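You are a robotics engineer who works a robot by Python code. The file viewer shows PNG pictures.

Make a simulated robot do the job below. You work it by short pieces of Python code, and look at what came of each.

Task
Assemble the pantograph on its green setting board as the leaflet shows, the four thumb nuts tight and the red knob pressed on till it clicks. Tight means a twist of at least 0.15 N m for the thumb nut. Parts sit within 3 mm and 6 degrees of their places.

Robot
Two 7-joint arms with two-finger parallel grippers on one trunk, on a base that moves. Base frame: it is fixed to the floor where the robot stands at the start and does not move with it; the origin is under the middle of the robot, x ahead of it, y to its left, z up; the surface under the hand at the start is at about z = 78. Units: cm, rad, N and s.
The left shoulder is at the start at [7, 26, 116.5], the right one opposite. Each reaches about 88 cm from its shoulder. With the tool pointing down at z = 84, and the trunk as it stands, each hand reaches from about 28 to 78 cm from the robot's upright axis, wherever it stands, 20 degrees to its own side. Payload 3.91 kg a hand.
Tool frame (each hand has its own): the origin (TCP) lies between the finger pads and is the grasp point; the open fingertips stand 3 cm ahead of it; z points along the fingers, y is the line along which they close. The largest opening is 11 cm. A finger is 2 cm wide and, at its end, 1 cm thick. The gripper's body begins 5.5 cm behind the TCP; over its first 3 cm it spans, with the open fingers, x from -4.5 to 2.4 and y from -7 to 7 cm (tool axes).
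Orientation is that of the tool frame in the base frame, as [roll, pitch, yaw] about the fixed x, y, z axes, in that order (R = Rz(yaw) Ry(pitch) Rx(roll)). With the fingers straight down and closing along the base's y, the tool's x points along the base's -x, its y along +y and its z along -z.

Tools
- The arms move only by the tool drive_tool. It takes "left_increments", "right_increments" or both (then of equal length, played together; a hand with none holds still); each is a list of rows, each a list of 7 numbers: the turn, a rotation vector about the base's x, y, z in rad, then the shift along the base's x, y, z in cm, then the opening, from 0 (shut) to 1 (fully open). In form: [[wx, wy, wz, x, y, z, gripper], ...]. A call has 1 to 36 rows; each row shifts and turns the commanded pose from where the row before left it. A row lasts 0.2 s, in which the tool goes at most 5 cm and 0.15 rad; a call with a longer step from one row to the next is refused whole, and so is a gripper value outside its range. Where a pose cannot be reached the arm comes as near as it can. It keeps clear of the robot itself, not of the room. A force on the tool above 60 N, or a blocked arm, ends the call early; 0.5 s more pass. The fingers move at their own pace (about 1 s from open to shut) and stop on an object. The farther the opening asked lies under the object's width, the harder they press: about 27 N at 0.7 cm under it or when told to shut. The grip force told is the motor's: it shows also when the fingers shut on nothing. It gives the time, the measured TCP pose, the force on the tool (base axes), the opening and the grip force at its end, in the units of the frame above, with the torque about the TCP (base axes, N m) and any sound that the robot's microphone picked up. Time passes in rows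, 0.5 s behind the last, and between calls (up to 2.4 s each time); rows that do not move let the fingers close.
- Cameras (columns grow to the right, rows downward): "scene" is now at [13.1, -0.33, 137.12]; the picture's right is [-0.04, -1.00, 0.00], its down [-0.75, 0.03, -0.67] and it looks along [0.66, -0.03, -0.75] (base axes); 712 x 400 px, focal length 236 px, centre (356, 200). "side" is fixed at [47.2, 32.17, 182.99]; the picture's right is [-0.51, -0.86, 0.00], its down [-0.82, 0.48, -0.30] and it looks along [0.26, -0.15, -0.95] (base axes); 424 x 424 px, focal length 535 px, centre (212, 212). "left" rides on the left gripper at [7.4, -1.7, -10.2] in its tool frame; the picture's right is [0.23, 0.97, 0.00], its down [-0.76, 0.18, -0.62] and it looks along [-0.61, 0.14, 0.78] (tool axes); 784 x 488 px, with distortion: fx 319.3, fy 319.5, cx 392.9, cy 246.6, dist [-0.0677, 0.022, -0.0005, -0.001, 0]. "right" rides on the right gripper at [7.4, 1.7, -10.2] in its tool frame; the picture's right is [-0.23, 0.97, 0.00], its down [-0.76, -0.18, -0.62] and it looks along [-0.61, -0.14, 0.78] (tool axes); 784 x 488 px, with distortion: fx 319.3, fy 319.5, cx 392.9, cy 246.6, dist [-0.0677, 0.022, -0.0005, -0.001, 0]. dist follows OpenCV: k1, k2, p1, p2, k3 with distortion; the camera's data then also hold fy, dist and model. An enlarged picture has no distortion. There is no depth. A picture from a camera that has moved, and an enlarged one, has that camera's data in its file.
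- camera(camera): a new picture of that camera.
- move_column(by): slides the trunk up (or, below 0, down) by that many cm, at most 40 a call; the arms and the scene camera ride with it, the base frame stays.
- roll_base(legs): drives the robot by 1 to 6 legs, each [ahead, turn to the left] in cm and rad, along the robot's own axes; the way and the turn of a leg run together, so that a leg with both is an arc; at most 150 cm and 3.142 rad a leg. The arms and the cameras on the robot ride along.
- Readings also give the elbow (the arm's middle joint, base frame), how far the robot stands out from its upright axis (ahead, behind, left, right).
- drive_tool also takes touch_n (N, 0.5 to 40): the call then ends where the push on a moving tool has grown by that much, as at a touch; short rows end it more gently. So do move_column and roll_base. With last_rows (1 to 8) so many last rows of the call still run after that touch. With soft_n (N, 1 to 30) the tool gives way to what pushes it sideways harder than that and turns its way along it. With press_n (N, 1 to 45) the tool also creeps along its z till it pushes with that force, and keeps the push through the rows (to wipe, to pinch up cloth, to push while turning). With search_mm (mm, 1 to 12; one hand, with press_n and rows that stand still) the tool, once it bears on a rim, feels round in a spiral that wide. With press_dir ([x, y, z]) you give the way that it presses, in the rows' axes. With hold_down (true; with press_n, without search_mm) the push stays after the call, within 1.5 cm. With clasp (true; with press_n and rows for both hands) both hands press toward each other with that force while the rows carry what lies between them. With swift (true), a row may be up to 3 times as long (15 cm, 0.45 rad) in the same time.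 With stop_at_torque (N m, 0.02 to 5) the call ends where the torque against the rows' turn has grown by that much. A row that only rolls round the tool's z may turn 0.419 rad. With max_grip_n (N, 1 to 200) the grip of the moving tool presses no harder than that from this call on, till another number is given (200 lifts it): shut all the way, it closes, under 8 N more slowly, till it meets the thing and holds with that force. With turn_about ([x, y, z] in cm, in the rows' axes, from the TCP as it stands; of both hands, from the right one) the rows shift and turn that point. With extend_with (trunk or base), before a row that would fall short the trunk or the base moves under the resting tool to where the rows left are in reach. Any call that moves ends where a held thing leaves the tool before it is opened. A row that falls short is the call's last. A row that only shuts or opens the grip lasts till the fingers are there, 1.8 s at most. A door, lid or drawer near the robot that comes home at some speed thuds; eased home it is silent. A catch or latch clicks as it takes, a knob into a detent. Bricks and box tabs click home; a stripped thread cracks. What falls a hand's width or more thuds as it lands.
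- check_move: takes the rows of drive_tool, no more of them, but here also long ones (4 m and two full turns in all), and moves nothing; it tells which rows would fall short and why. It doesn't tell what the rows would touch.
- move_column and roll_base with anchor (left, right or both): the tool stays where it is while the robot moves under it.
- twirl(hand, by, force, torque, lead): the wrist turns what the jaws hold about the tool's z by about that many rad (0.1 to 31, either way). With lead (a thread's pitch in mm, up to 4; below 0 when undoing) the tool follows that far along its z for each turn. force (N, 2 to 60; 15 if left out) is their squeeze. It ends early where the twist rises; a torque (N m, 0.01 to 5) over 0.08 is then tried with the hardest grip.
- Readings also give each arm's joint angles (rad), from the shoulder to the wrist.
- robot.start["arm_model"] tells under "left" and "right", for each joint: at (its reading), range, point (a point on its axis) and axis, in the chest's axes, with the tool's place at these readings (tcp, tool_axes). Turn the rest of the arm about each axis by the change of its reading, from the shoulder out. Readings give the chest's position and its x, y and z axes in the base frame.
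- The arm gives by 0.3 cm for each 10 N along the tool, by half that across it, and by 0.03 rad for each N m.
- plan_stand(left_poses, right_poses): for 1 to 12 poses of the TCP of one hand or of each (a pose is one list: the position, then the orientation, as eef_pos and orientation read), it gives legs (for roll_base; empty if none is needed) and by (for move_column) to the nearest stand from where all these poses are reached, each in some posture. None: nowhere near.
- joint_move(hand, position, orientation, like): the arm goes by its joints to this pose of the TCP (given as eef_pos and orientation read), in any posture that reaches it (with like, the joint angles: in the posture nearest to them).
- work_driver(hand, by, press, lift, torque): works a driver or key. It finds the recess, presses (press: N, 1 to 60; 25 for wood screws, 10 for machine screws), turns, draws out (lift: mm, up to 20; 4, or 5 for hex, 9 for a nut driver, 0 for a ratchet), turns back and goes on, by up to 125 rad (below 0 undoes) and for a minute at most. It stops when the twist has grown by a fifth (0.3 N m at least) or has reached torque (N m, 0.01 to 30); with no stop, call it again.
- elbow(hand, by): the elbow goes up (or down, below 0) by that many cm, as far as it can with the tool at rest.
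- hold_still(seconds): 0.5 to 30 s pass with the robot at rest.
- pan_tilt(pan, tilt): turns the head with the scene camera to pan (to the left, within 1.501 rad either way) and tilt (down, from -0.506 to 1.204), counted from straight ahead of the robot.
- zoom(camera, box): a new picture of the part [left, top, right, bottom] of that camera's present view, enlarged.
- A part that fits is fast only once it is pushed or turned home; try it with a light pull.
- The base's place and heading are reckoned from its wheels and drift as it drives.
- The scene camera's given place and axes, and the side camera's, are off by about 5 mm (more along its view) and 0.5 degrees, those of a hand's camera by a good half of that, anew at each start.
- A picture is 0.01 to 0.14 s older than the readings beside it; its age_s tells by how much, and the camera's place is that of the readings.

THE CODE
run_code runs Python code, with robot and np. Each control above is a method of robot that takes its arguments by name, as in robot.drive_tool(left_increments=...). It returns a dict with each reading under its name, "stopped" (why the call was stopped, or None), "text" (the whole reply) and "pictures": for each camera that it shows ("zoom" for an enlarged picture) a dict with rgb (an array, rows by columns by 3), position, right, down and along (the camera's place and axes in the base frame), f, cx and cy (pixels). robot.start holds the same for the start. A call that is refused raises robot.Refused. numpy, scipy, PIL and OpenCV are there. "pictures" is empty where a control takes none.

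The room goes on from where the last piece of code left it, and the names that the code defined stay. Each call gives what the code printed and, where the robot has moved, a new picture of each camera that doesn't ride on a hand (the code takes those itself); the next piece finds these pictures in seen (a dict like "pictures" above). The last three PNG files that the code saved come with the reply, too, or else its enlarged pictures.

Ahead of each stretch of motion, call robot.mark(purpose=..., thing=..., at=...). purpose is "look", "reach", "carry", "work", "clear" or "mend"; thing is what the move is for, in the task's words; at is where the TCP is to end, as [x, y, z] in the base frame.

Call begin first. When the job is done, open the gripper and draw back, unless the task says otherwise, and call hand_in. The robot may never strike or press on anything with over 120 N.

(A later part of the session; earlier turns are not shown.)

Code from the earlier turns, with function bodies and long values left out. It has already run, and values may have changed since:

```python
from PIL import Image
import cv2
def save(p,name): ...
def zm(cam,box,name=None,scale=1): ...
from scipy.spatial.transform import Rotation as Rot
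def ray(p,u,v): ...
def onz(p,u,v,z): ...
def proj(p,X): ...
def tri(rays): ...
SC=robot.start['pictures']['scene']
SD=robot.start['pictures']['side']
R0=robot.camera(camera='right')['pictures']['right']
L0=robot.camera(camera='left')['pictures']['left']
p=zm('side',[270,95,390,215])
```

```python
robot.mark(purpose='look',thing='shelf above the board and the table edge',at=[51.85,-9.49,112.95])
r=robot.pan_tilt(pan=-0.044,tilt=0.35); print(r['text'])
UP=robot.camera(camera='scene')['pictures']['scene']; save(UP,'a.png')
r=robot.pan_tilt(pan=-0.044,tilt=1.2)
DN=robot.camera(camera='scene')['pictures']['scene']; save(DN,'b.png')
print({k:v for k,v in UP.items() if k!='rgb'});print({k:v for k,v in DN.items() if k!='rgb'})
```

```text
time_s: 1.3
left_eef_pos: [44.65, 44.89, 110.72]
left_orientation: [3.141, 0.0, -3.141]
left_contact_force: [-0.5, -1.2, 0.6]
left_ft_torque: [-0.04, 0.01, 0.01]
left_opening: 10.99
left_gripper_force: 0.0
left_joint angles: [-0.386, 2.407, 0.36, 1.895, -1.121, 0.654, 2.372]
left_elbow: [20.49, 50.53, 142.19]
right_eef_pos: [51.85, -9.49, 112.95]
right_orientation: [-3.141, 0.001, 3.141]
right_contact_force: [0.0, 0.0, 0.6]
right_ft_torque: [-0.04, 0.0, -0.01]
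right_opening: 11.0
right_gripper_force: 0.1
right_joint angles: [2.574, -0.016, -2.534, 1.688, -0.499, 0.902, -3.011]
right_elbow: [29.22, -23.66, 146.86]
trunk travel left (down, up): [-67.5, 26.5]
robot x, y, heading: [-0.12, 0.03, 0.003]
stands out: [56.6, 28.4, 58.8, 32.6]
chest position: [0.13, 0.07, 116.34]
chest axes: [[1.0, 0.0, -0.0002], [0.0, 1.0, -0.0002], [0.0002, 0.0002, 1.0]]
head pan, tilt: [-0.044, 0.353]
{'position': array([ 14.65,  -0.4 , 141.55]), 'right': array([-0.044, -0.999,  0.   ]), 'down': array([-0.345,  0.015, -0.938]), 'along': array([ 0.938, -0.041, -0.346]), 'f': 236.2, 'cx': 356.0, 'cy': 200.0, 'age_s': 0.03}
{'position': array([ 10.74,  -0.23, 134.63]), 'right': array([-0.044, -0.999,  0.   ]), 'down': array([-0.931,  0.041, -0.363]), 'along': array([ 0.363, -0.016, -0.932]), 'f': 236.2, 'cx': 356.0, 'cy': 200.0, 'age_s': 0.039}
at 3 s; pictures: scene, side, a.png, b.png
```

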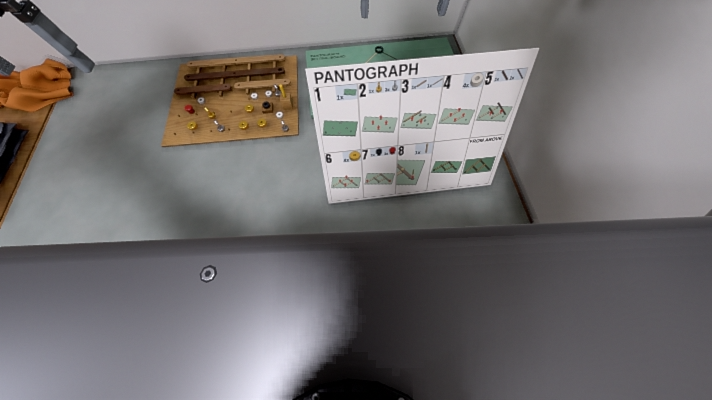

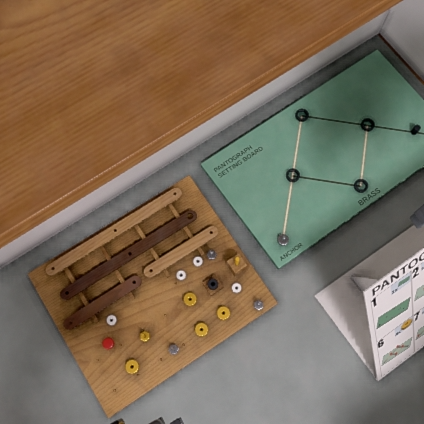

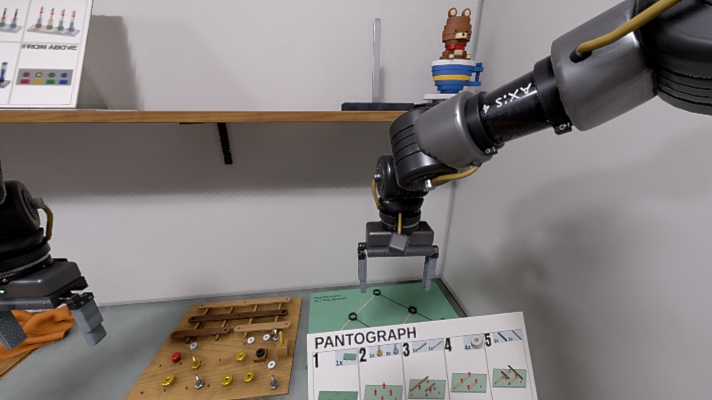

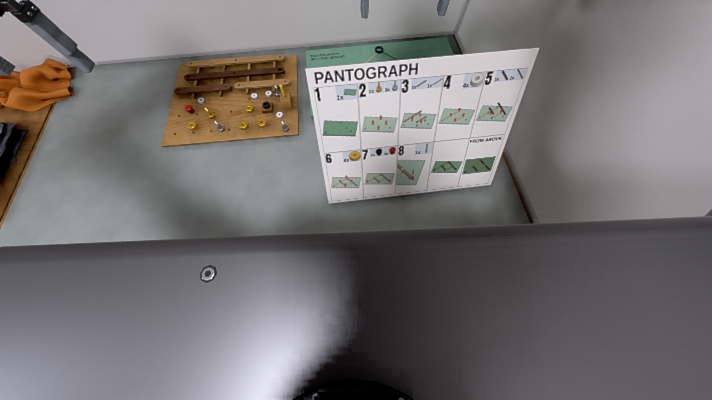

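```python
import time, pickle
from scipy import ndimage as ndi
from scipy.optimize import least_squares
SIZE={'scene':(712,400),'side':(424,424),'left':(784,488),'right':(784,488)}
def shot(cam): return robot.camera(camera=cam)['pictures'][cam]
def zoom_at(cam,base,X,fac=6):
    W,H=SIZE[cam]; u,v=proj(base,X); w,h=W/fac,H/fac
    u=np.clip(u,w/2,W-w/2); v=np.clip(v,h/2,H-h/2)
    return robot.zoom(camera=cam,box=[float(u-w/2),float(v-h/2),float(u+w/2),float(v+h/2)])['pictures']['zoom']
def sample(p,X,order=1):
    sh=X.shape[:-1]; uv=np.atleast_2d(proj(p,X.reshape(-1,3)))-0.5
    im=p['rgb'].astype(np.float32)
    return np.stack([ndi.map_coordinates(im[...,c],[uv[:,1],uv[:,0]],order=order,cval=0) for c in range(3)],-1).reshape(sh+(3,))
def ortho(p,C,half,n=300):
    s=(np.arange(n)+0.5-n/2)*2*half/n
    X=np.zeros((n,n,3)); X[...,0]=C[0]-s[:,None]; X[...,1]=C[1]-s[None,:]; X[...,2]=C[2]
    return np.clip(sample(p,X),0,255).astype(np.uint8)
def montage(ims,name,cols=5,labels=None):
    h=max(i.shape[0] for i in ims);w=max(i.shape[1] for i in ims); rows=(len(ims)+cols-1)//cols
    M=np.zeros((rows*h,min(cols,len(ims))*w,3),np.uint8)
    for k,i in enumerate(ims):
        i=np.ascontiguousarray(i)
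        if labels: cv2.putText(i,str(labels[k]),(3,14),0,0.5,(0,255,255),1)
        M[k//cols*h:k//cols*h+i.shape[0],k%cols*w:k%cols*w+i.shape[1]]=i
    Image.fromarray(M).save(name)
print('shelf edge',[tri([ray(UP,u,111),ray(SD,*uv)]) for u,uv in [(100,(0,247)),(200,(100,186))]])
for u in [50,200,350]: 
    o,d=ray(UP,u,111); o2,d2=ray(SD,0,240); _,d3=ray(SD,390,0); n=np.cross(d2,d3); t=(o2-o)@n/(d@n); X=o+t*d
    o,d=ray(UP,u,123); print(X, o+d*(X[0]-o[0])/d[0])
zm('left',[130,90,450,310],'a.png',2)
zm('left',[0,100,200,290],'b.png',2)
zm('scene',[150,45,310,150],'c.png',2)
```

```text
shelf edge [(array([ 63.234,  42.538, 142.072]), [1.603, 1.603]), (array([ 66.34 ,  30.664, 141.529]), [1.95, 1.95])]
[ 64.039  54.364 141.889] [ 64.039  55.266 139.768]
[ 65.937  28.252 141.917] [ 65.937  28.755 139.658]
[ 68.099  -1.486 141.949] [ 68.099  -1.465 139.532]
at 3 s; pictures: a.png, b.png, c.png
```

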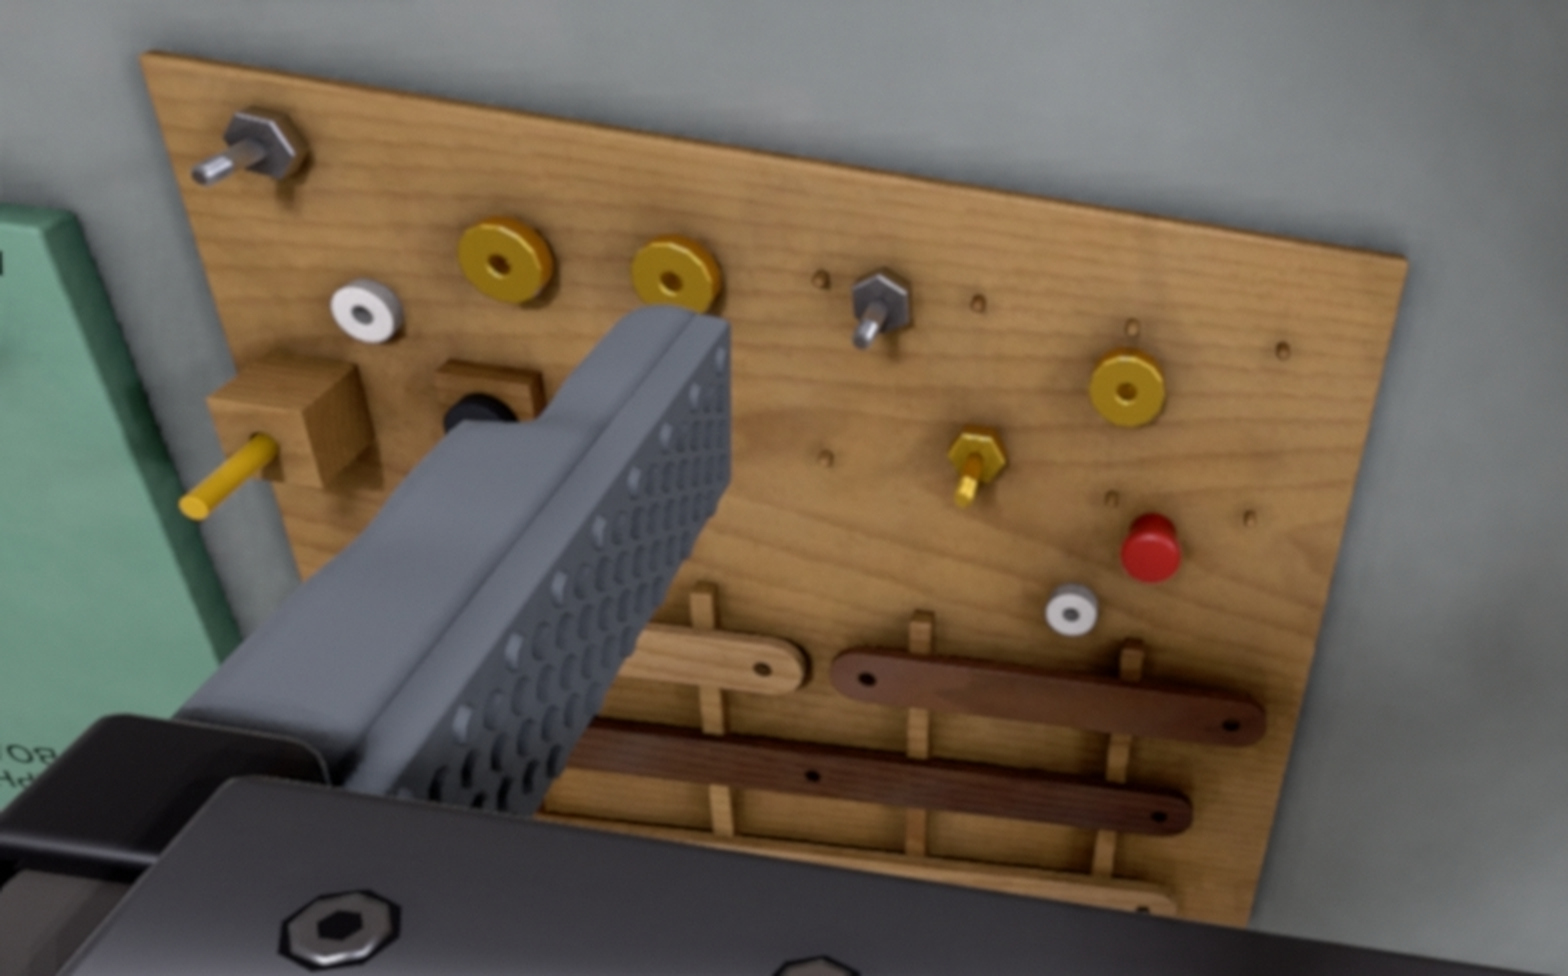

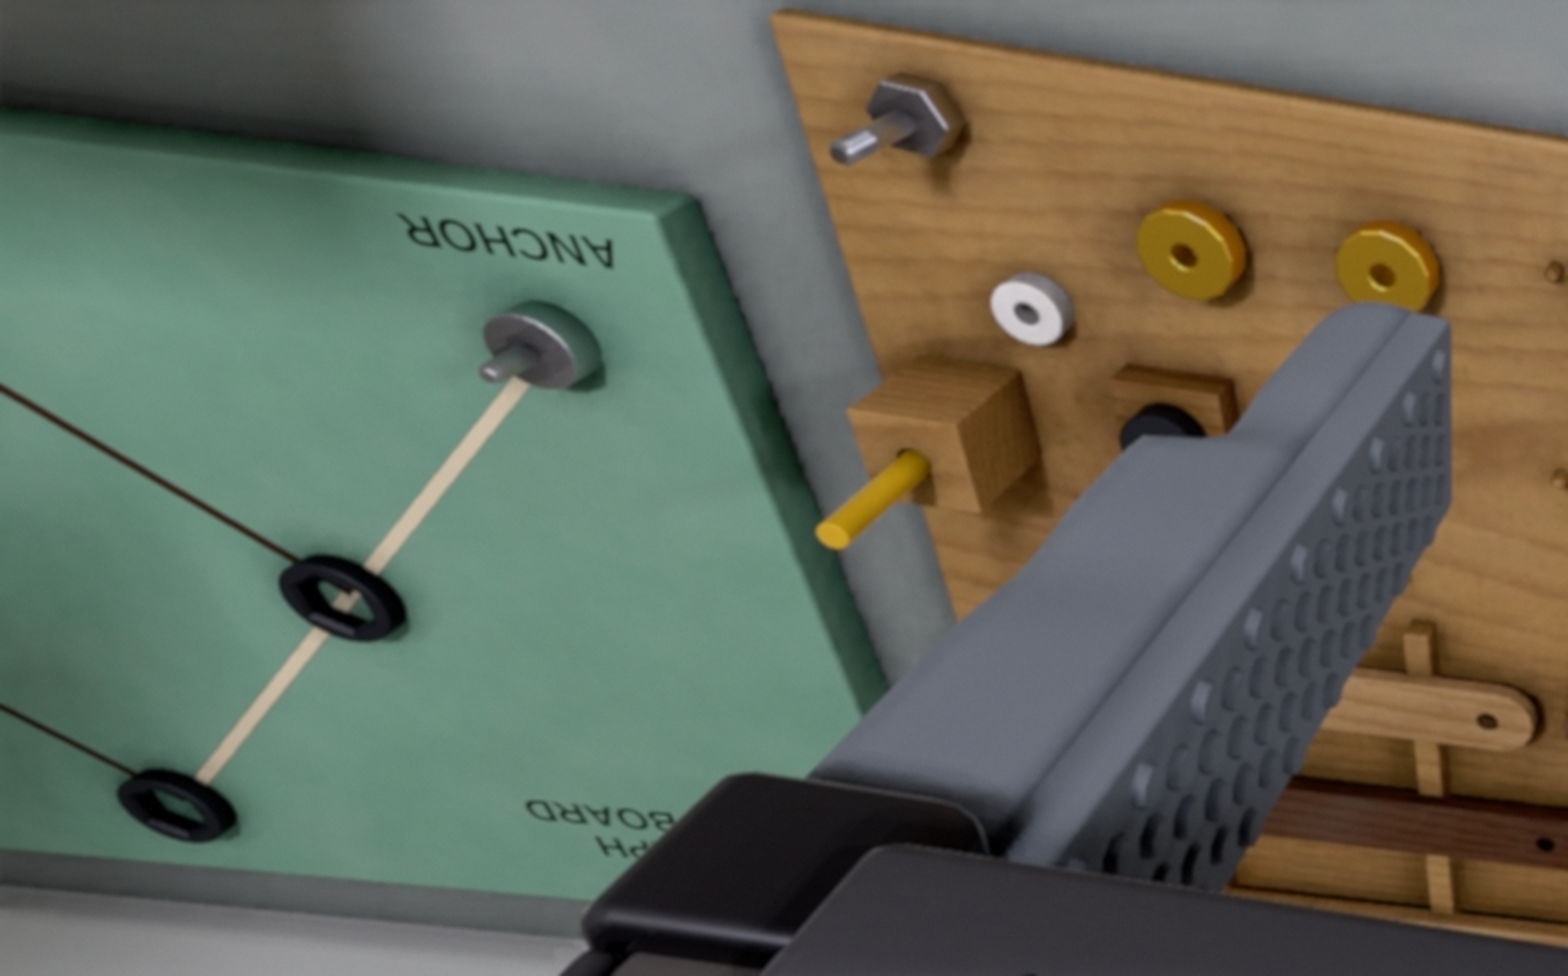

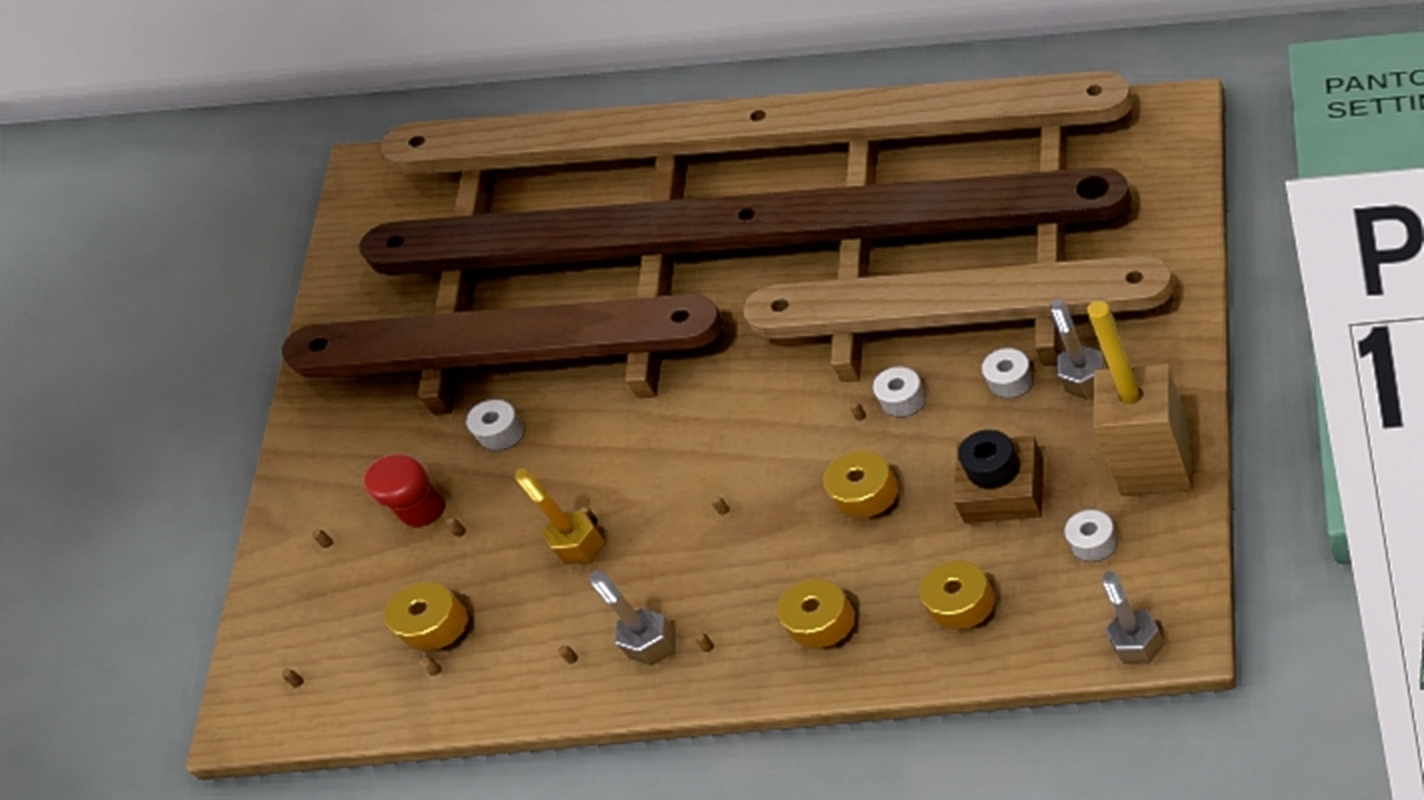

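```python
obs=[]
def addobs(cam,box,scale,d):
    p=zm(cam,box)
    for n,(u,v) in d.items(): obs.append((cam,p,n,u/scale,v/scale))
addobs('left',[130,90,450,310],2,dict(trayA=(144,55),trayB=(1407,261),b1=(203,174),nutA=(500,264),nutB=(672,281),nutD=(1126,391),sp1=(362,315),sp4=(1071,614),b3=(863,338),bb=(964,497),knob=(1151,556),pencil=(194,506),SLl=(762,669),SDr=(867,679),SDl=(1231,724),LDm=(812,775),LDl=(1158,816)))
addobs('left',[0,100,200,290],2,dict(anchor=(489,372),boardA=(657,217),n1=(338,601),n2=(172,806)))
addobs('scene',[150,45,310,150],2,dict(trayA=(1234,679),trayB=(188,770),trayC=(332,145),trayD=(1221,80),nutA=(952,586),nutB=(811,605),nutC=(855,475),nutD=(417,608),sp1=(1090,528),sp2=(1006,366),sp3=(898,384),sp4=(490,418),knob=(394,476),pencil=(1098,309),b1=(1110,577),b2=(1057,303),b3=(597,576),bb=(522,474),holder=(987,450),LLl=(416,141),LLm=(758,115),LLr=(1094,90),LDl=(395,241),LDm=(746,214),LDr=(1092,187),SDl=(318,344),SDr=(679,316),SLl=(780,305),SLr=(1134,277),boardB=(1289,45)))
addobs('right',[570,10,770,200],2,dict(trayA=(547,170),nutA=(1011,236),nutB=(1269,145),nutC=(1121,437),sp1=(754,412),sp2=(831,691),sp3=(1004,630),holder=(915,500),pencil=(792,665),b1=(794,224),b2=(783,747),SLr=(630,856),SLl=(1165,726),SDr=(1327,681),LDm=(1173,869),anchor=(268,691),boardA=(383,471)))
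addobs('right',[270,120,560,300],2,dict(nb=(662,329),n1=(1083,517),n3=(462,681),n2=(839,820),post=(153,601),anchor=(1441,127)))
addobs('side',[160,220,280,340],2.5,dict(trayA=(1039,735),nutA=(561,820),nutB=(366,966),nutC=(265,697),sp1=(677,598),sp2=(335,363),sp3=(186,486),holder=(468,565),pencil=(683,343),b1=(881,733),b2=(458,274),SLr=(453,109)))
addobs('side',[80,290,200,410],2.5,dict(sp4=(278,264),knob=(247,471),bb=(555,397),b3=(818,516),nutD=(458,676)))
addobs('side',[270,95,390,215],2.5,dict(n2=(283,172),n3=(864,258),n1=(202,704),nb=(805,796)))
addobs('side',[20,165,290,424],1,dict(LLl=(51,180),LLm=(150,120),LLr=(243,62),LDl=(73,219),LDm=(172,157),LDr=(266,97),SDl=(78,265),SDr=(179,202),SLl=(205,183),trayB=(140,413),trayC=(13,188),trayD=(266,33)))
addobs('side',[190,40,424,280],1,dict(boardB=(29,216),post=(411,153),anchor=(176,351)))
def corr(p,c):
    q=dict(p); R=Rot.from_rotvec(c[3:]).as_matrix()
    q['position']=np.array(p['position'])+c[:3]
    for k in ['right','down','along']: q[k]=R@np.array(p[k])
    return q
names=sorted({o[2] for o in obs}); cams=['scene','side','left','right']
X0=np.array([tri([ray(o[1],o[3],o[4]) for o in obs if o[2]==n])[0] for n in names])
def res(x):
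    C=x[:24].reshape(4,6); P=x[24:].reshape(-1,3); r=[]
    for cam,p,n,u,v in obs:
        r+=list((proj(corr(p,C[cams.index(cam)]),P[names.index(n)])-[u,v])/0.7)
    for i,s in enumerate([1,1,.55,.55]): r+=list(C[i,:3]/(0.4*s))+list(C[i,3:]/(0.006*s))
    return np.array(r)
s=least_squares(res,np.r_[np.zeros(24),X0.ravel()],loss='soft_l1')
CC=dict(zip(cams,s.x[:24].reshape(4,6))); P0=dict(zip(names,s.x[24:].reshape(-1,3)))
print(CC); print(np.sqrt(np.mean(res(s.x)**2)))
for n in names: print(n,P0[n])
for a,b in [('anchor','n1'),('n1','n2'),('n2','n3'),('n3','nb'),('nb','n1'),('LLl','LLm'),('LLm','LLr'),('LDl','LDm'),('LDm','LDr'),('SLl','SLr'),('SDl','SDr')]:
    d=P0[b]-P0[a]; print(a,b,np.hypot(*d[:2]).round(3),np.degrees(np.arctan2(d[1],d[0])).round(2))
```

```text
{'scene': array([ 0.098,  0.445, -0.659, -0.004, -0.01 , -0.002]), 'side': array([ 0.229,  0.034, -0.164,  0.004,  0.001,  0.009]), 'left': array([-0.28 ,  0.051,  0.458,  0.   ,  0.007, -0.002]), 'right': array([ 0.091, -0.204, -0.05 , -0.002, -0.003,  0.   ])}
0.5782539904345944
LDl [75.299 48.51  80.646]
LDm [76.107 34.571 80.727]
LDr [77.106 20.702 80.686]
LLl [81.015 48.907 80.6  ]
LLm [81.711 34.853 80.801]
LLr [82.671 20.997 80.772]
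SDl [69.949 50.383 80.561]
SDr [70.734 36.425 80.674]
SLl [71.137 32.554 80.698]
SLr [71.927 18.628 80.793]
anchor [63.527  7.189 82.651]
b1 [55.149 17.83  82.903]
b2 [68.12  20.666 82.98 ]
b3 [55.981 35.859 82.874]
bb [60.793 39.408 82.839]
boardA [59.413 10.743 80.045]
boardB [86.295 13.069 79.915]
holder [62.787 23.469 81.221]
knob [62.976 45.879 80.687]
n1 [74.223 -1.873 80.791]
n2 [ 84.821 -10.945  80.757]
n3 [ 75.993 -21.705  80.822]
nb [ 65.402 -12.679  80.825]
nutA [57.187 24.437 80.422]
nutB [56.574 29.565 80.397]
nutC [62.623 28.653 80.428]
nutD [57.093 43.966 80.339]
pencil [63.787 17.751 86.606]
post [ 70.146 -29.524  81.935]
sp1 [60.096 19.78  79.96 ]
sp2 [68.357 23.685 79.932]
sp3 [67.594 27.871 79.916]
sp4 [66.649 43.496 79.837]
trayA [53.692 14.341 78.93 ]
trayB [51.378 51.902 78.856]
trayC [82.893 53.747 79.121]
trayD [85.322 16.195 79.095]
anchor n1 14.018 -40.27
n1 n2 13.951 -40.56
n2 n3 13.918 -129.37
n3 nb 13.915 139.56
nb n1 13.95 50.78
LLl LLm 14.072 -87.16
LLm LLr 13.889 -86.04
LDl LDm 13.963 -86.68
LDm LDr 13.904 -85.88
SLl SLr 13.948 -86.75
SDl SDr 13.98 -86.78
at 3 s; pictures: 038_zoom.png, 039_zoom.png, 040_zoom.png
```

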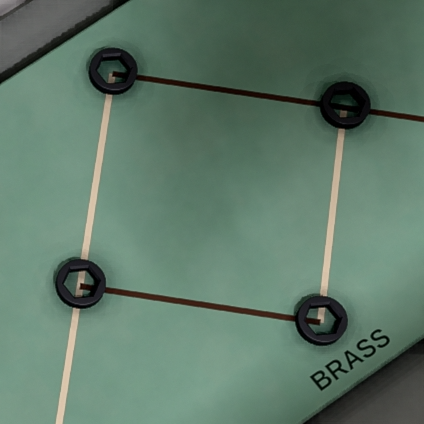

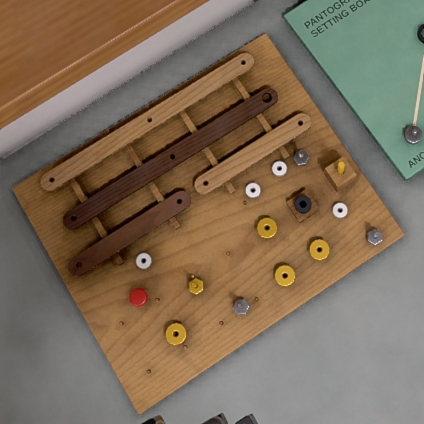

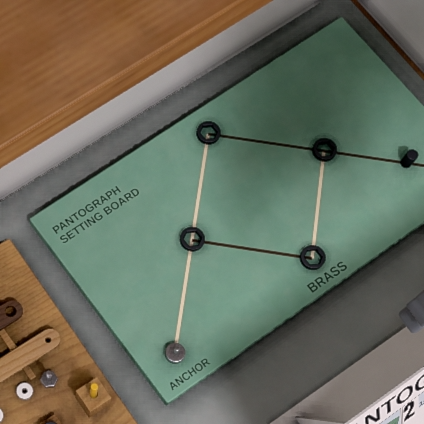

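```python
def grid(im,C,half,step=5):
    im=np.ascontiguousarray(im); n=im.shape[0]; k=n/(2*half)
    for x in np.arange(np.ceil((C[0]-half)/step)*step,C[0]+half,step):
        r=int(round((C[0]-x)*k+n/2)); cv2.line(im,(0,r),(n,r),(255,255,0),1); cv2.putText(im,'%g'%x,(2,r-2),0,0.45,(255,0,0),1)
    for y in np.arange(np.ceil((C[1]-half)/step)*step,C[1]+half,step):
        c=int(round((C[1]-y)*k+n/2)); cv2.line(im,(c,0),(c,n),(255,255,0),1); cv2.putText(im,'%g'%y,(c+2,n-4),0,0.45,(255,0,0),1)
    return im
C=[78,-18,78.2]
a=corr(zm('side',[220,10,424,214]),CC['side']); b=corr(zm('right',[220,150,580,340]),CC['right']); c=corr(zm('scene',[300,10,500,122]),CC['scene'])
montage([grid(ortho(q,C,26,700),C,26) for q in (a,b)],'a.png',2)
montage([grid(ortho(c,C,26,700),C,26),grid(ortho(corr(zm('side',[0,120,230,350]),CC['side']),[78,33,78.2],26,700),[78,33],26)],'b.png',2)
zm('side',[300,220,424,400],'c.png',2)
```

```text
at 3 s; pictures: a.png, b.png, c.png
```

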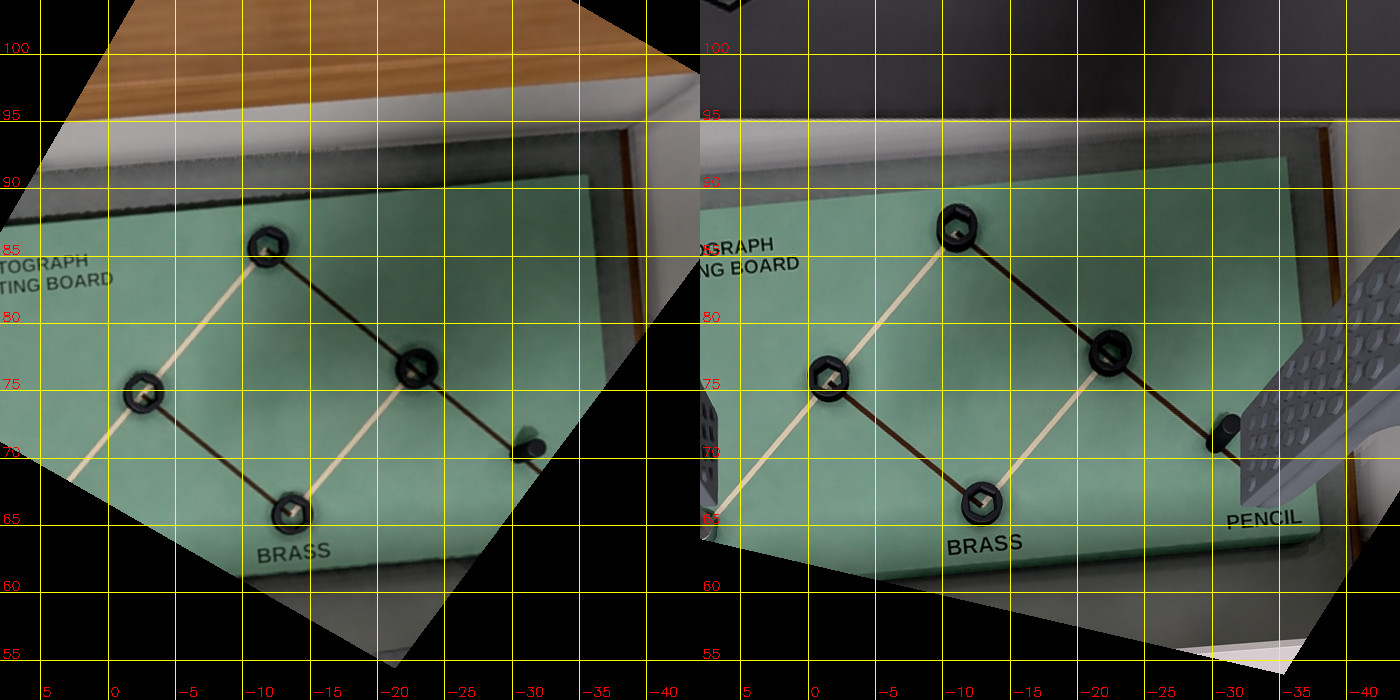

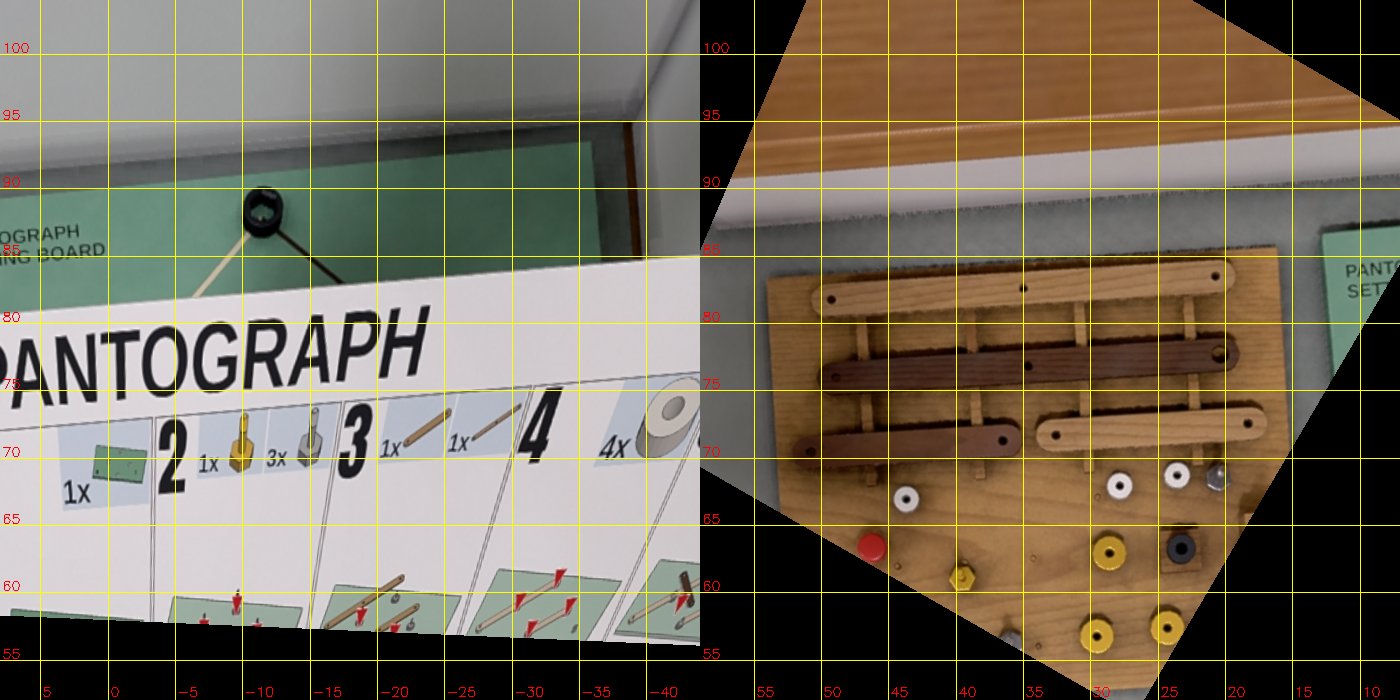

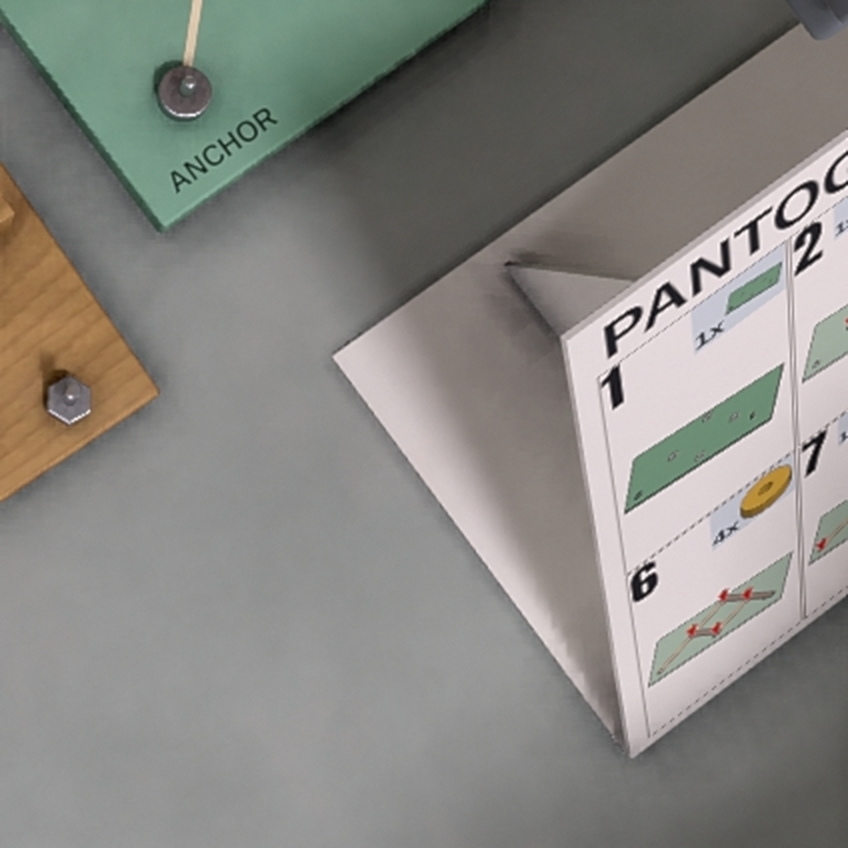

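```python
AM=robot.start['arm_model']
def fk(q,chest=(0.13,0.07,116.34),head=0.0,arm='right'):
    m=AM[arm]; R=np.eye(3); t=np.zeros(3); pts=[];axs=[]
    for i in range(7):
        a=np.array(m['axis'][i]);a/=np.linalg.norm(a); p=np.array(m['point'][i])
        pts.append(R@p+t); axs.append(R@a)
        Ri=Rot.from_rotvec(a*(q[i]-m['at'][i])).as_matrix()
        t=R@(p-Ri@p)+t; R=R@Ri
    Rb=Rot.from_euler('z',head).as_matrix(); c=np.array(chest)
    return np.array(pts)@Rb.T+c, Rb@(R@np.array(m['tcp'])+t)+c, Rb@R@np.array(m['tool_axes']).T
def Rtool(psi):  # psi: yaw in degrees from the start orientation (camera toward the robot)
    return Rot.from_euler('z',np.radians(psi)).as_matrix()@np.diag([-1.,1,-1])
RNG=np.array(AM['right']['range'])
def ik(P,psi,q0,chest,head,w=0.3,lim=True):
    def f(q):
        pts,t,R=fk(q,chest,head)
        return np.r_[t-P,30*Rot.from_matrix(R@Rtool(psi).T).as_rotvec(),w*(q-q0)[:6]*[1,1,1,0,1,0]]
    lo,hi=RNG[:,0].copy(),RNG[:,1].copy(); lo[6]=-9;hi[6]=9
    s=least_squares(f,np.clip(q0,lo+1e-3,hi-1e-3),bounds=(lo,hi)); return s.x,np.linalg.norm(s.fun[:6])
LTL=tri([ray(corr(SC,CC['scene']),311.5,183),ray(corr(SD,CC['side']),363.5,291.5),ray(corr(DN,CC['scene']),306,69)]);LTR=tri([ray(corr(SC,CC['scene']),514,166),ray(corr(R0,CC['right']),46,214)])
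print(LTL,LTR); LTL=LTL[0];LTR=LTR[0]
def leafclear(pts):
    L=LTL+np.linspace(0,1,45)[:,None]*(LTR-LTL); m=99
    for a,b in [(1,3),(3,4),(4,5),(5,6)]:
        S=pts[a]+np.linspace(0,1,25)[:,None]*(pts[b]-pts[a]); m=min(m,np.linalg.norm(S[:,None]-L[None],axis=2).min())
    return m
T={'b1':(55.1,17.8,84),'knob':(63,45.9,82.5),'LL':(81.7,34.9,82.8),'anchor':(63.5,7.2,84.5),'n1':(74.2,-1.9,84),'n2':(84.8,-10.9,84),'n2hi':(84.8,-10.9,92),'n3':(76,-21.7,84),'nb':(65.4,-12.7,84),'pen':(67.1,-32.5,85.5)}
qs=np.array(AM['right']['at'])
for bx,by,h,cz in [(4,22,40,116.3),(5,27,30,116.3),(4,18,50,116.3),(5,24,35,110)]:
    print('stand',bx,by,h,cz)
    for n,P in T.items():
        q,e=ik(np.array(P),4,qs,(bx,by,cz),np.radians(h)); pts,_,_=fk(q,(bx,by,cz),np.radians(h))
        print('  %-7s'%n,q.round(2),'err %.2f'%e,'elbow',pts[3].round(0),'leaf %.1f'%leafclear(pts))
```

```text
(array([ 47.276,   7.034, 104.523]), [0.179, 0.128, 0.074]) (array([ 50.643, -35.292, 104.37 ]), [0.013, 0.013])
stand 4 22 40 116.3
  b1      [ 2.03  0.86 -2.57  2.32 -0.9  -0.18 -2.84] err 0.00 elbow [ 63.   1. 125.] leaf 13.4
  knob    [ 1.85  0.14 -2.57  1.39 -0.66  0.42 -2.77] err 0.00 elbow [ 57.  27. 124.] leaf 19.1
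  LL      [ 1.67  0.34 -2.57  0.76 -0.85  0.71 -3.43] err 0.01 elbow [ 61.  22. 117.] leaf 14.6
  anchor  [ 2.17  1.28 -2.57  2.09 -1.13 -0.05 -3.37] err 0.01 elbow [ 58. -13. 121.] leaf 15.1
  n1      [ 2.16  1.35 -2.57  1.59 -1.16  0.12 -3.89] err 0.01 elbow [ 57. -15. 120.] leaf 14.2
  n2      [ 1.82  1.15 -2.57  0.82 -1.02  0.58 -4.3 ] err 0.00 elbow [ 61.  -8. 118.] leaf 12.8
  n2hi    [ 2.03  1.14 -2.57  0.78 -1.29  0.53 -4.46] err 0.00 elbow [ 61.  -9. 122.] leaf 15.1
  n3      [ 2.27  1.56 -2.57  1.01 -1.33  0.16 -4.62] err 0.01 elbow [ 53. -20. 116.] leaf 11.4
  nb      [ 1.87  1.8  -1.98  1.78 -1.47 -0.09 -4.1 ] err 0.01 elbow [ 46. -26. 113.] leaf 8.4
  pen     [ 1.71  1.84 -1.8   1.03 -1.47  0.02 -4.9 ] err 0.02 elbow [ 45. -27. 115.] leaf 9.6
stand 5 27 30 116.3
  b1      [ 2.01  0.72 -2.57  2.27 -0.83 -0.14 -2.93] err 0.00 elbow [ 60.   1. 127.] leaf 13.4
  knob    [ 1.85 -0.   -2.57  1.38 -0.62  0.44 -2.8 ] err 0.00 elbow [ 55.  28. 124.] leaf 20.4
  LL      [ 1.6   0.14 -2.57  0.57 -0.91  0.8  -3.56] err 0.02 elbow [ 59.  24. 115.] leaf 15.2
  anchor  [ 2.1   1.08 -2.57  2.02 -1.    0.   -3.44] err 0.00 elbow [ 56. -11. 124.] leaf 16.2
  n1      [ 2.03  1.11 -2.57  1.5  -1.    0.23 -3.9 ] err 0.00 elbow [ 56. -12. 122.] leaf 15.9
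  n2      [ 1.63  0.88 -2.57  0.55 -0.98  0.79 -4.35] err 0.01 elbow [ 60.  -4. 115.] leaf 11.1
  n2hi    [ 1.75  0.84 -2.57  0.41 -1.28  0.83 -4.61] err 0.08 elbow [ 61.  -2. 118.] leaf 13.2
  n3      [ 1.92  1.26 -2.57  0.93 -1.07  0.47 -4.52] err 0.00 elbow [ 53. -16. 118.] leaf 13.6
  nb      [ 2.37  1.59 -2.57  1.67 -1.38 -0.03 -4.17] err 0.01 elbow [ 45. -24. 115.] leaf 9.6
  pen     [ 2.33  1.57 -2.57  0.84 -1.4   0.15 -4.98] err 0.02 elbow [ 46. -23. 116.] leaf 10.4
stand 4 18 50 116.3
  b1      [ 2.05  1.04 -2.57  2.39 -1.   -0.23 -2.74] err 0.01 elbow [ 65.   1. 124.] leaf 13.4
  knob    [ 1.87  0.32 -2.57  1.47 -0.69  0.36 -2.74] err 0.00 elbow [ 59.  27. 124.] leaf 18.0
  LL      [ 1.74  0.56 -2.57  0.96 -0.83  0.6  -3.34] err 0.00 elbow [ 64.  20. 119.] leaf 14.6
  anchor  [ 2.35  1.57 -2.57  2.17 -1.39 -0.12 -3.32] err 0.01 elbow [ 59. -15. 116.] leaf 11.5
  n1      [ 2.25  1.68 -2.35  1.64 -1.47 -0.08 -3.92] err 0.01 elbow [ 57. -18. 113.] leaf 9.8
  n2      [ 2.07  1.43 -2.57  0.94 -1.19  0.34 -4.37] err 0.01 elbow [ 62. -12. 117.] leaf 12.4
  n2hi    [ 2.33  1.4  -2.57  0.84 -1.47  0.25 -4.52] err 0.62 elbow [ 62. -11. 120.] leaf 13.8
  n3      [ 1.85  1.84 -1.93  1.1  -1.47 -0.03 -4.63] err 0.01 elbow [ 53. -22. 113.] leaf 9.2
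  nb      [ 1.72  2.02 -1.84  1.87 -1.47 -0.1  -4.05] err 0.01 elbow [ 47. -27. 113.] leaf 8.5
  pen     [ 1.57  2.09 -1.75  1.18 -1.41  0.07 -4.81] err 0.01 elbow [ 44. -28. 116.] leaf 10.4
stand 5 24 35 110
  b1      [ 2.22  0.77 -2.57  2.38 -0.91 -0.01 -2.8 ] err 0.00 elbow [ 60.  -0. 125.] leaf 13.3
  knob    [ 1.99  0.06 -2.57  1.46 -0.64  0.51 -2.74] err 0.00 elbow [ 55.  27. 123.] leaf 16.4
  LL      [ 1.78  0.26 -2.57  0.81 -0.93  0.77 -3.47] err 0.01 elbow [ 60.  21. 115.] leaf 11.5
  anchor  [ 2.34  1.18 -2.57  2.13 -1.2   0.09 -3.34] err 0.01 elbow [ 56. -14. 119.] leaf 11.9
  n1      [ 2.29  1.25 -2.57  1.61 -1.26  0.2  -3.89] err 0.01 elbow [ 56. -15. 117.] leaf 10.6
  n2      [ 1.93  1.04 -2.57  0.78 -1.19  0.6  -4.4 ] err 0.00 elbow [ 60.  -8. 115.] leaf 8.5
  n2hi    [ 2.03  0.97 -2.57  0.61 -1.44  0.64 -4.62] err 0.01 elbow [ 61.  -6. 118.] leaf 10.3
  n3      [ 2.35  1.43 -2.57  1.01 -1.44  0.2  -4.63] err 0.01 elbow [ 52. -20. 113.] leaf 8.1
  nb      [ 1.01  1.73 -1.1   1.83 -1.47  0.06 -4.05] err 0.06 elbow [ 46. -25. 113.] leaf 8.0
  pen     [ 0.98  1.78 -1.17  1.08 -1.47  0.19 -4.84] err 0.05 elbow [ 44. -26. 114.] leaf 9.0
at 3 s; pictures: none, as the robot has not moved
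```

```python
robot.mark(purpose='look',thing='free room on the left before driving',at=[51.85,-9.49,112.95])
r=robot.pan_tilt(pan=1.35,tilt=0.7)
LF=shot('scene'); Image.fromarray(LF['rgb']).resize((1424,800)).save('a.png')
print({k:v for k,v in LF.items() if k!='rgb'})
```

```text
{'position': array([  6.95,   8.57, 138.31]), 'right': array([ 0.975, -0.221, -0.   ]), 'down': array([-0.142, -0.63 , -0.764]), 'along': array([ 0.168,  0.745, -0.645]), 'f': 236.2, 'cx': 356.0, 'cy': 200.0, 'age_s': 0.044}
at 5 s; pictures: scene, side, a.png
```

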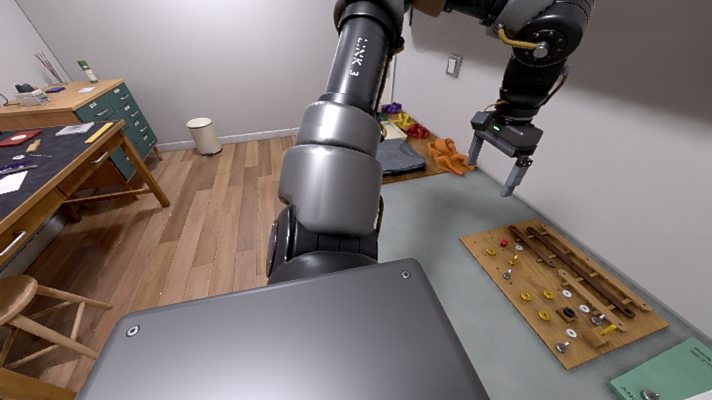

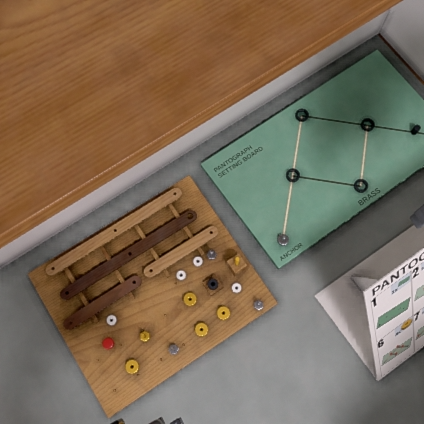

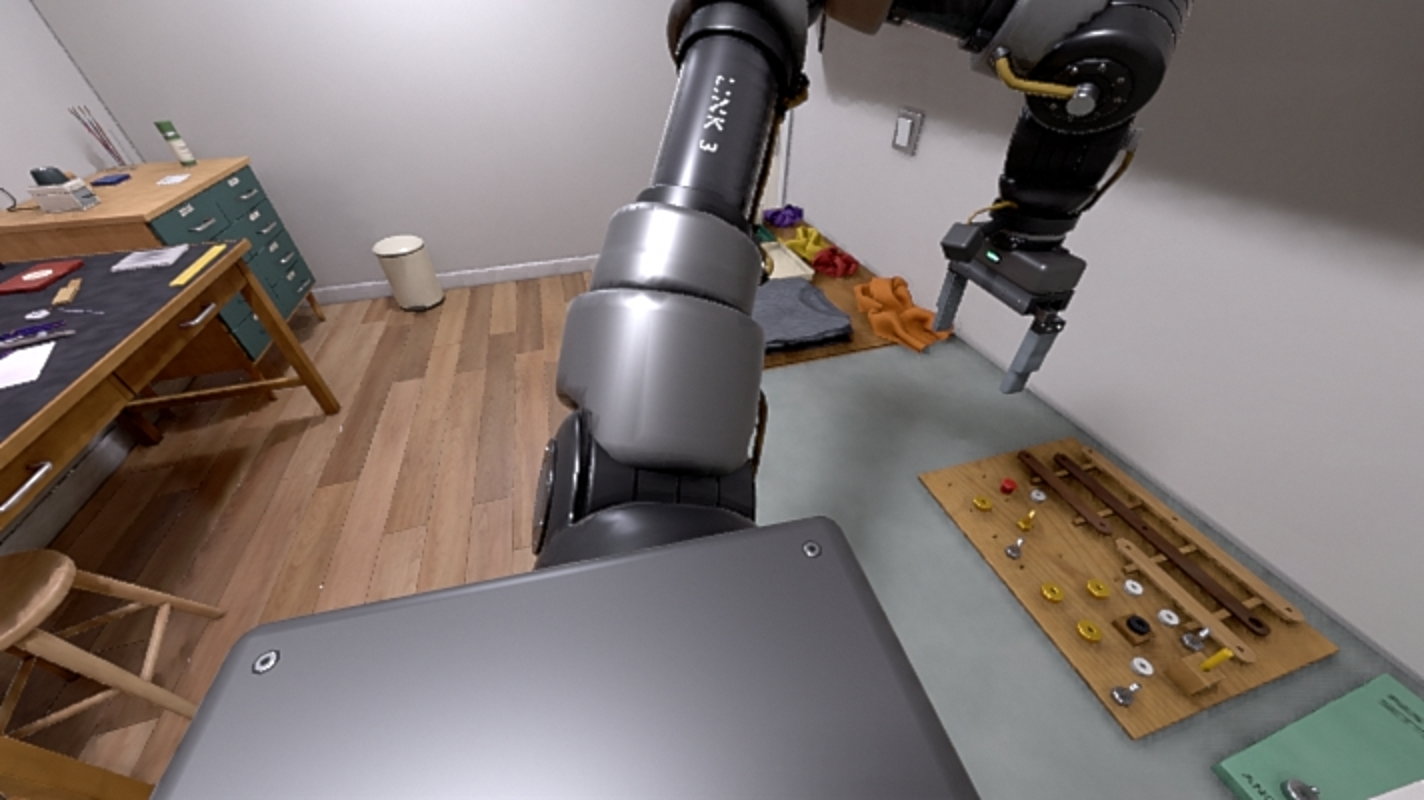

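```python
ST=r; PSI=0.0; LOG=[]
def cur(st=None):
    st=st or ST
    R=Rot.from_euler('xyz',st['right_orientation']).as_matrix()
    psi=np.degrees(np.arctan2(-R[1,0],-R[0,0])); psi+=360*round((PSI-psi)/360)
    return np.array(st['right_eef_pos'],float),psi,R
def brief(r):
    P,psi,R=cur(r)
    print('t=%.1f'%r['time_s'],'stop:',r['stopped'],'| P',P,'psi %.2f'%psi,'tilt',R[:2,2].round(4),'F',r['right_contact_force'],'T',r['right_ft_torque'],'open',r['right_opening'],'grip',r['right_gripper_force'])
    print('   q',r['right_joint angles'],'elbow',r['right_elbow'])
    keys=('time_s','left_','right_','trunk travel','robot x','stands out','chest ','head pan')
    for l in r['text'].split('\n'):
        if not l.startswith(keys): print('   >>',l)
def drive(rows,quiet=False,**kw):
    global ST,PSI
    rows=np.array(rows,float)
    r=robot.drive_tool(right_increments=rows.tolist(),**kw); ST=r
    if r['stopped'] is None or abs(rows[:,2].sum())<2: PSI+=np.degrees(rows[:,2].sum())
    PSI=cur()[1]; LOG.append(r['text'])
    if not quiet: brief(r)
    return r
robot.mark(purpose='reach',thing='bolts: wind the wrist off its limit',at=[51.85,-9.49,112.95])
a=np.radians(-135)*np.array([.5,1,1,1,1,1,.5])/6
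r=drive([[0,0,w,0,0,0,1-0.05*(i+1)] for i,w in enumerate(a)])
R1=shot('right'); Image.fromarray(R1['rgb']).resize((1568,976)).save('a.png')
print({k:v for k,v in R1.items() if k!='rgb'}); print(r.keys(), r['pictures'].keys())
```

```text
t=6.7 stop: None | P [ 51.81  -9.53 112.99] psi -135.25 tilt [0.001 0.   ] F [0.1, -0.7, 0.4] T [-0.02, 0.03, 0.03] open 7.17 grip 0.0
   q [2.327, 0.15, -2.028, 1.595, -1.23, 0.735, -0.955] elbow [35.61, -29.15, 141.38]
   >> right joints allow a turn about the tool's z of: [4.014, -2.269]
{'position': array([ 58.19,  -5.55, 123.38]), 'right': array([ 0.525, -0.851,  0.001]), 'down': array([-0.667, -0.411,  0.622]), 'along': array([-0.529, -0.327, -0.783]), 'f': 319.3, 'cx': 392.9, 'cy': 246.6, 'fy': 319.5, 'dist': array([-0.068,  0.022, -0.001, -0.001,  0.   ]), 'model': 'radial', 'age_s': 0.021}
dict_keys(['stopped', 'text', 'time_s', 'left_eef_pos', 'left_orientation', 'left_contact_force', 'left_ft_torque', 'left_opening', 'left_gripper_force', 'left_joint angles', 'left_elbow', 'right_eef_pos', 'right_orientation', 'right_contact_force', 'right_ft_torque', 'right_opening', 'right_gripper_force', 'right_joint angles', 'right_elbow', "right joints allow a turn about the tool's z of", 'trunk travel left (down, up)', 'robot x, y, heading', 'stands out', 'chest position', 'chest axes', 'head pan, tilt', 'pictures']) dict_keys([])
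at 7 s; pictures: scene, side, a.png
```

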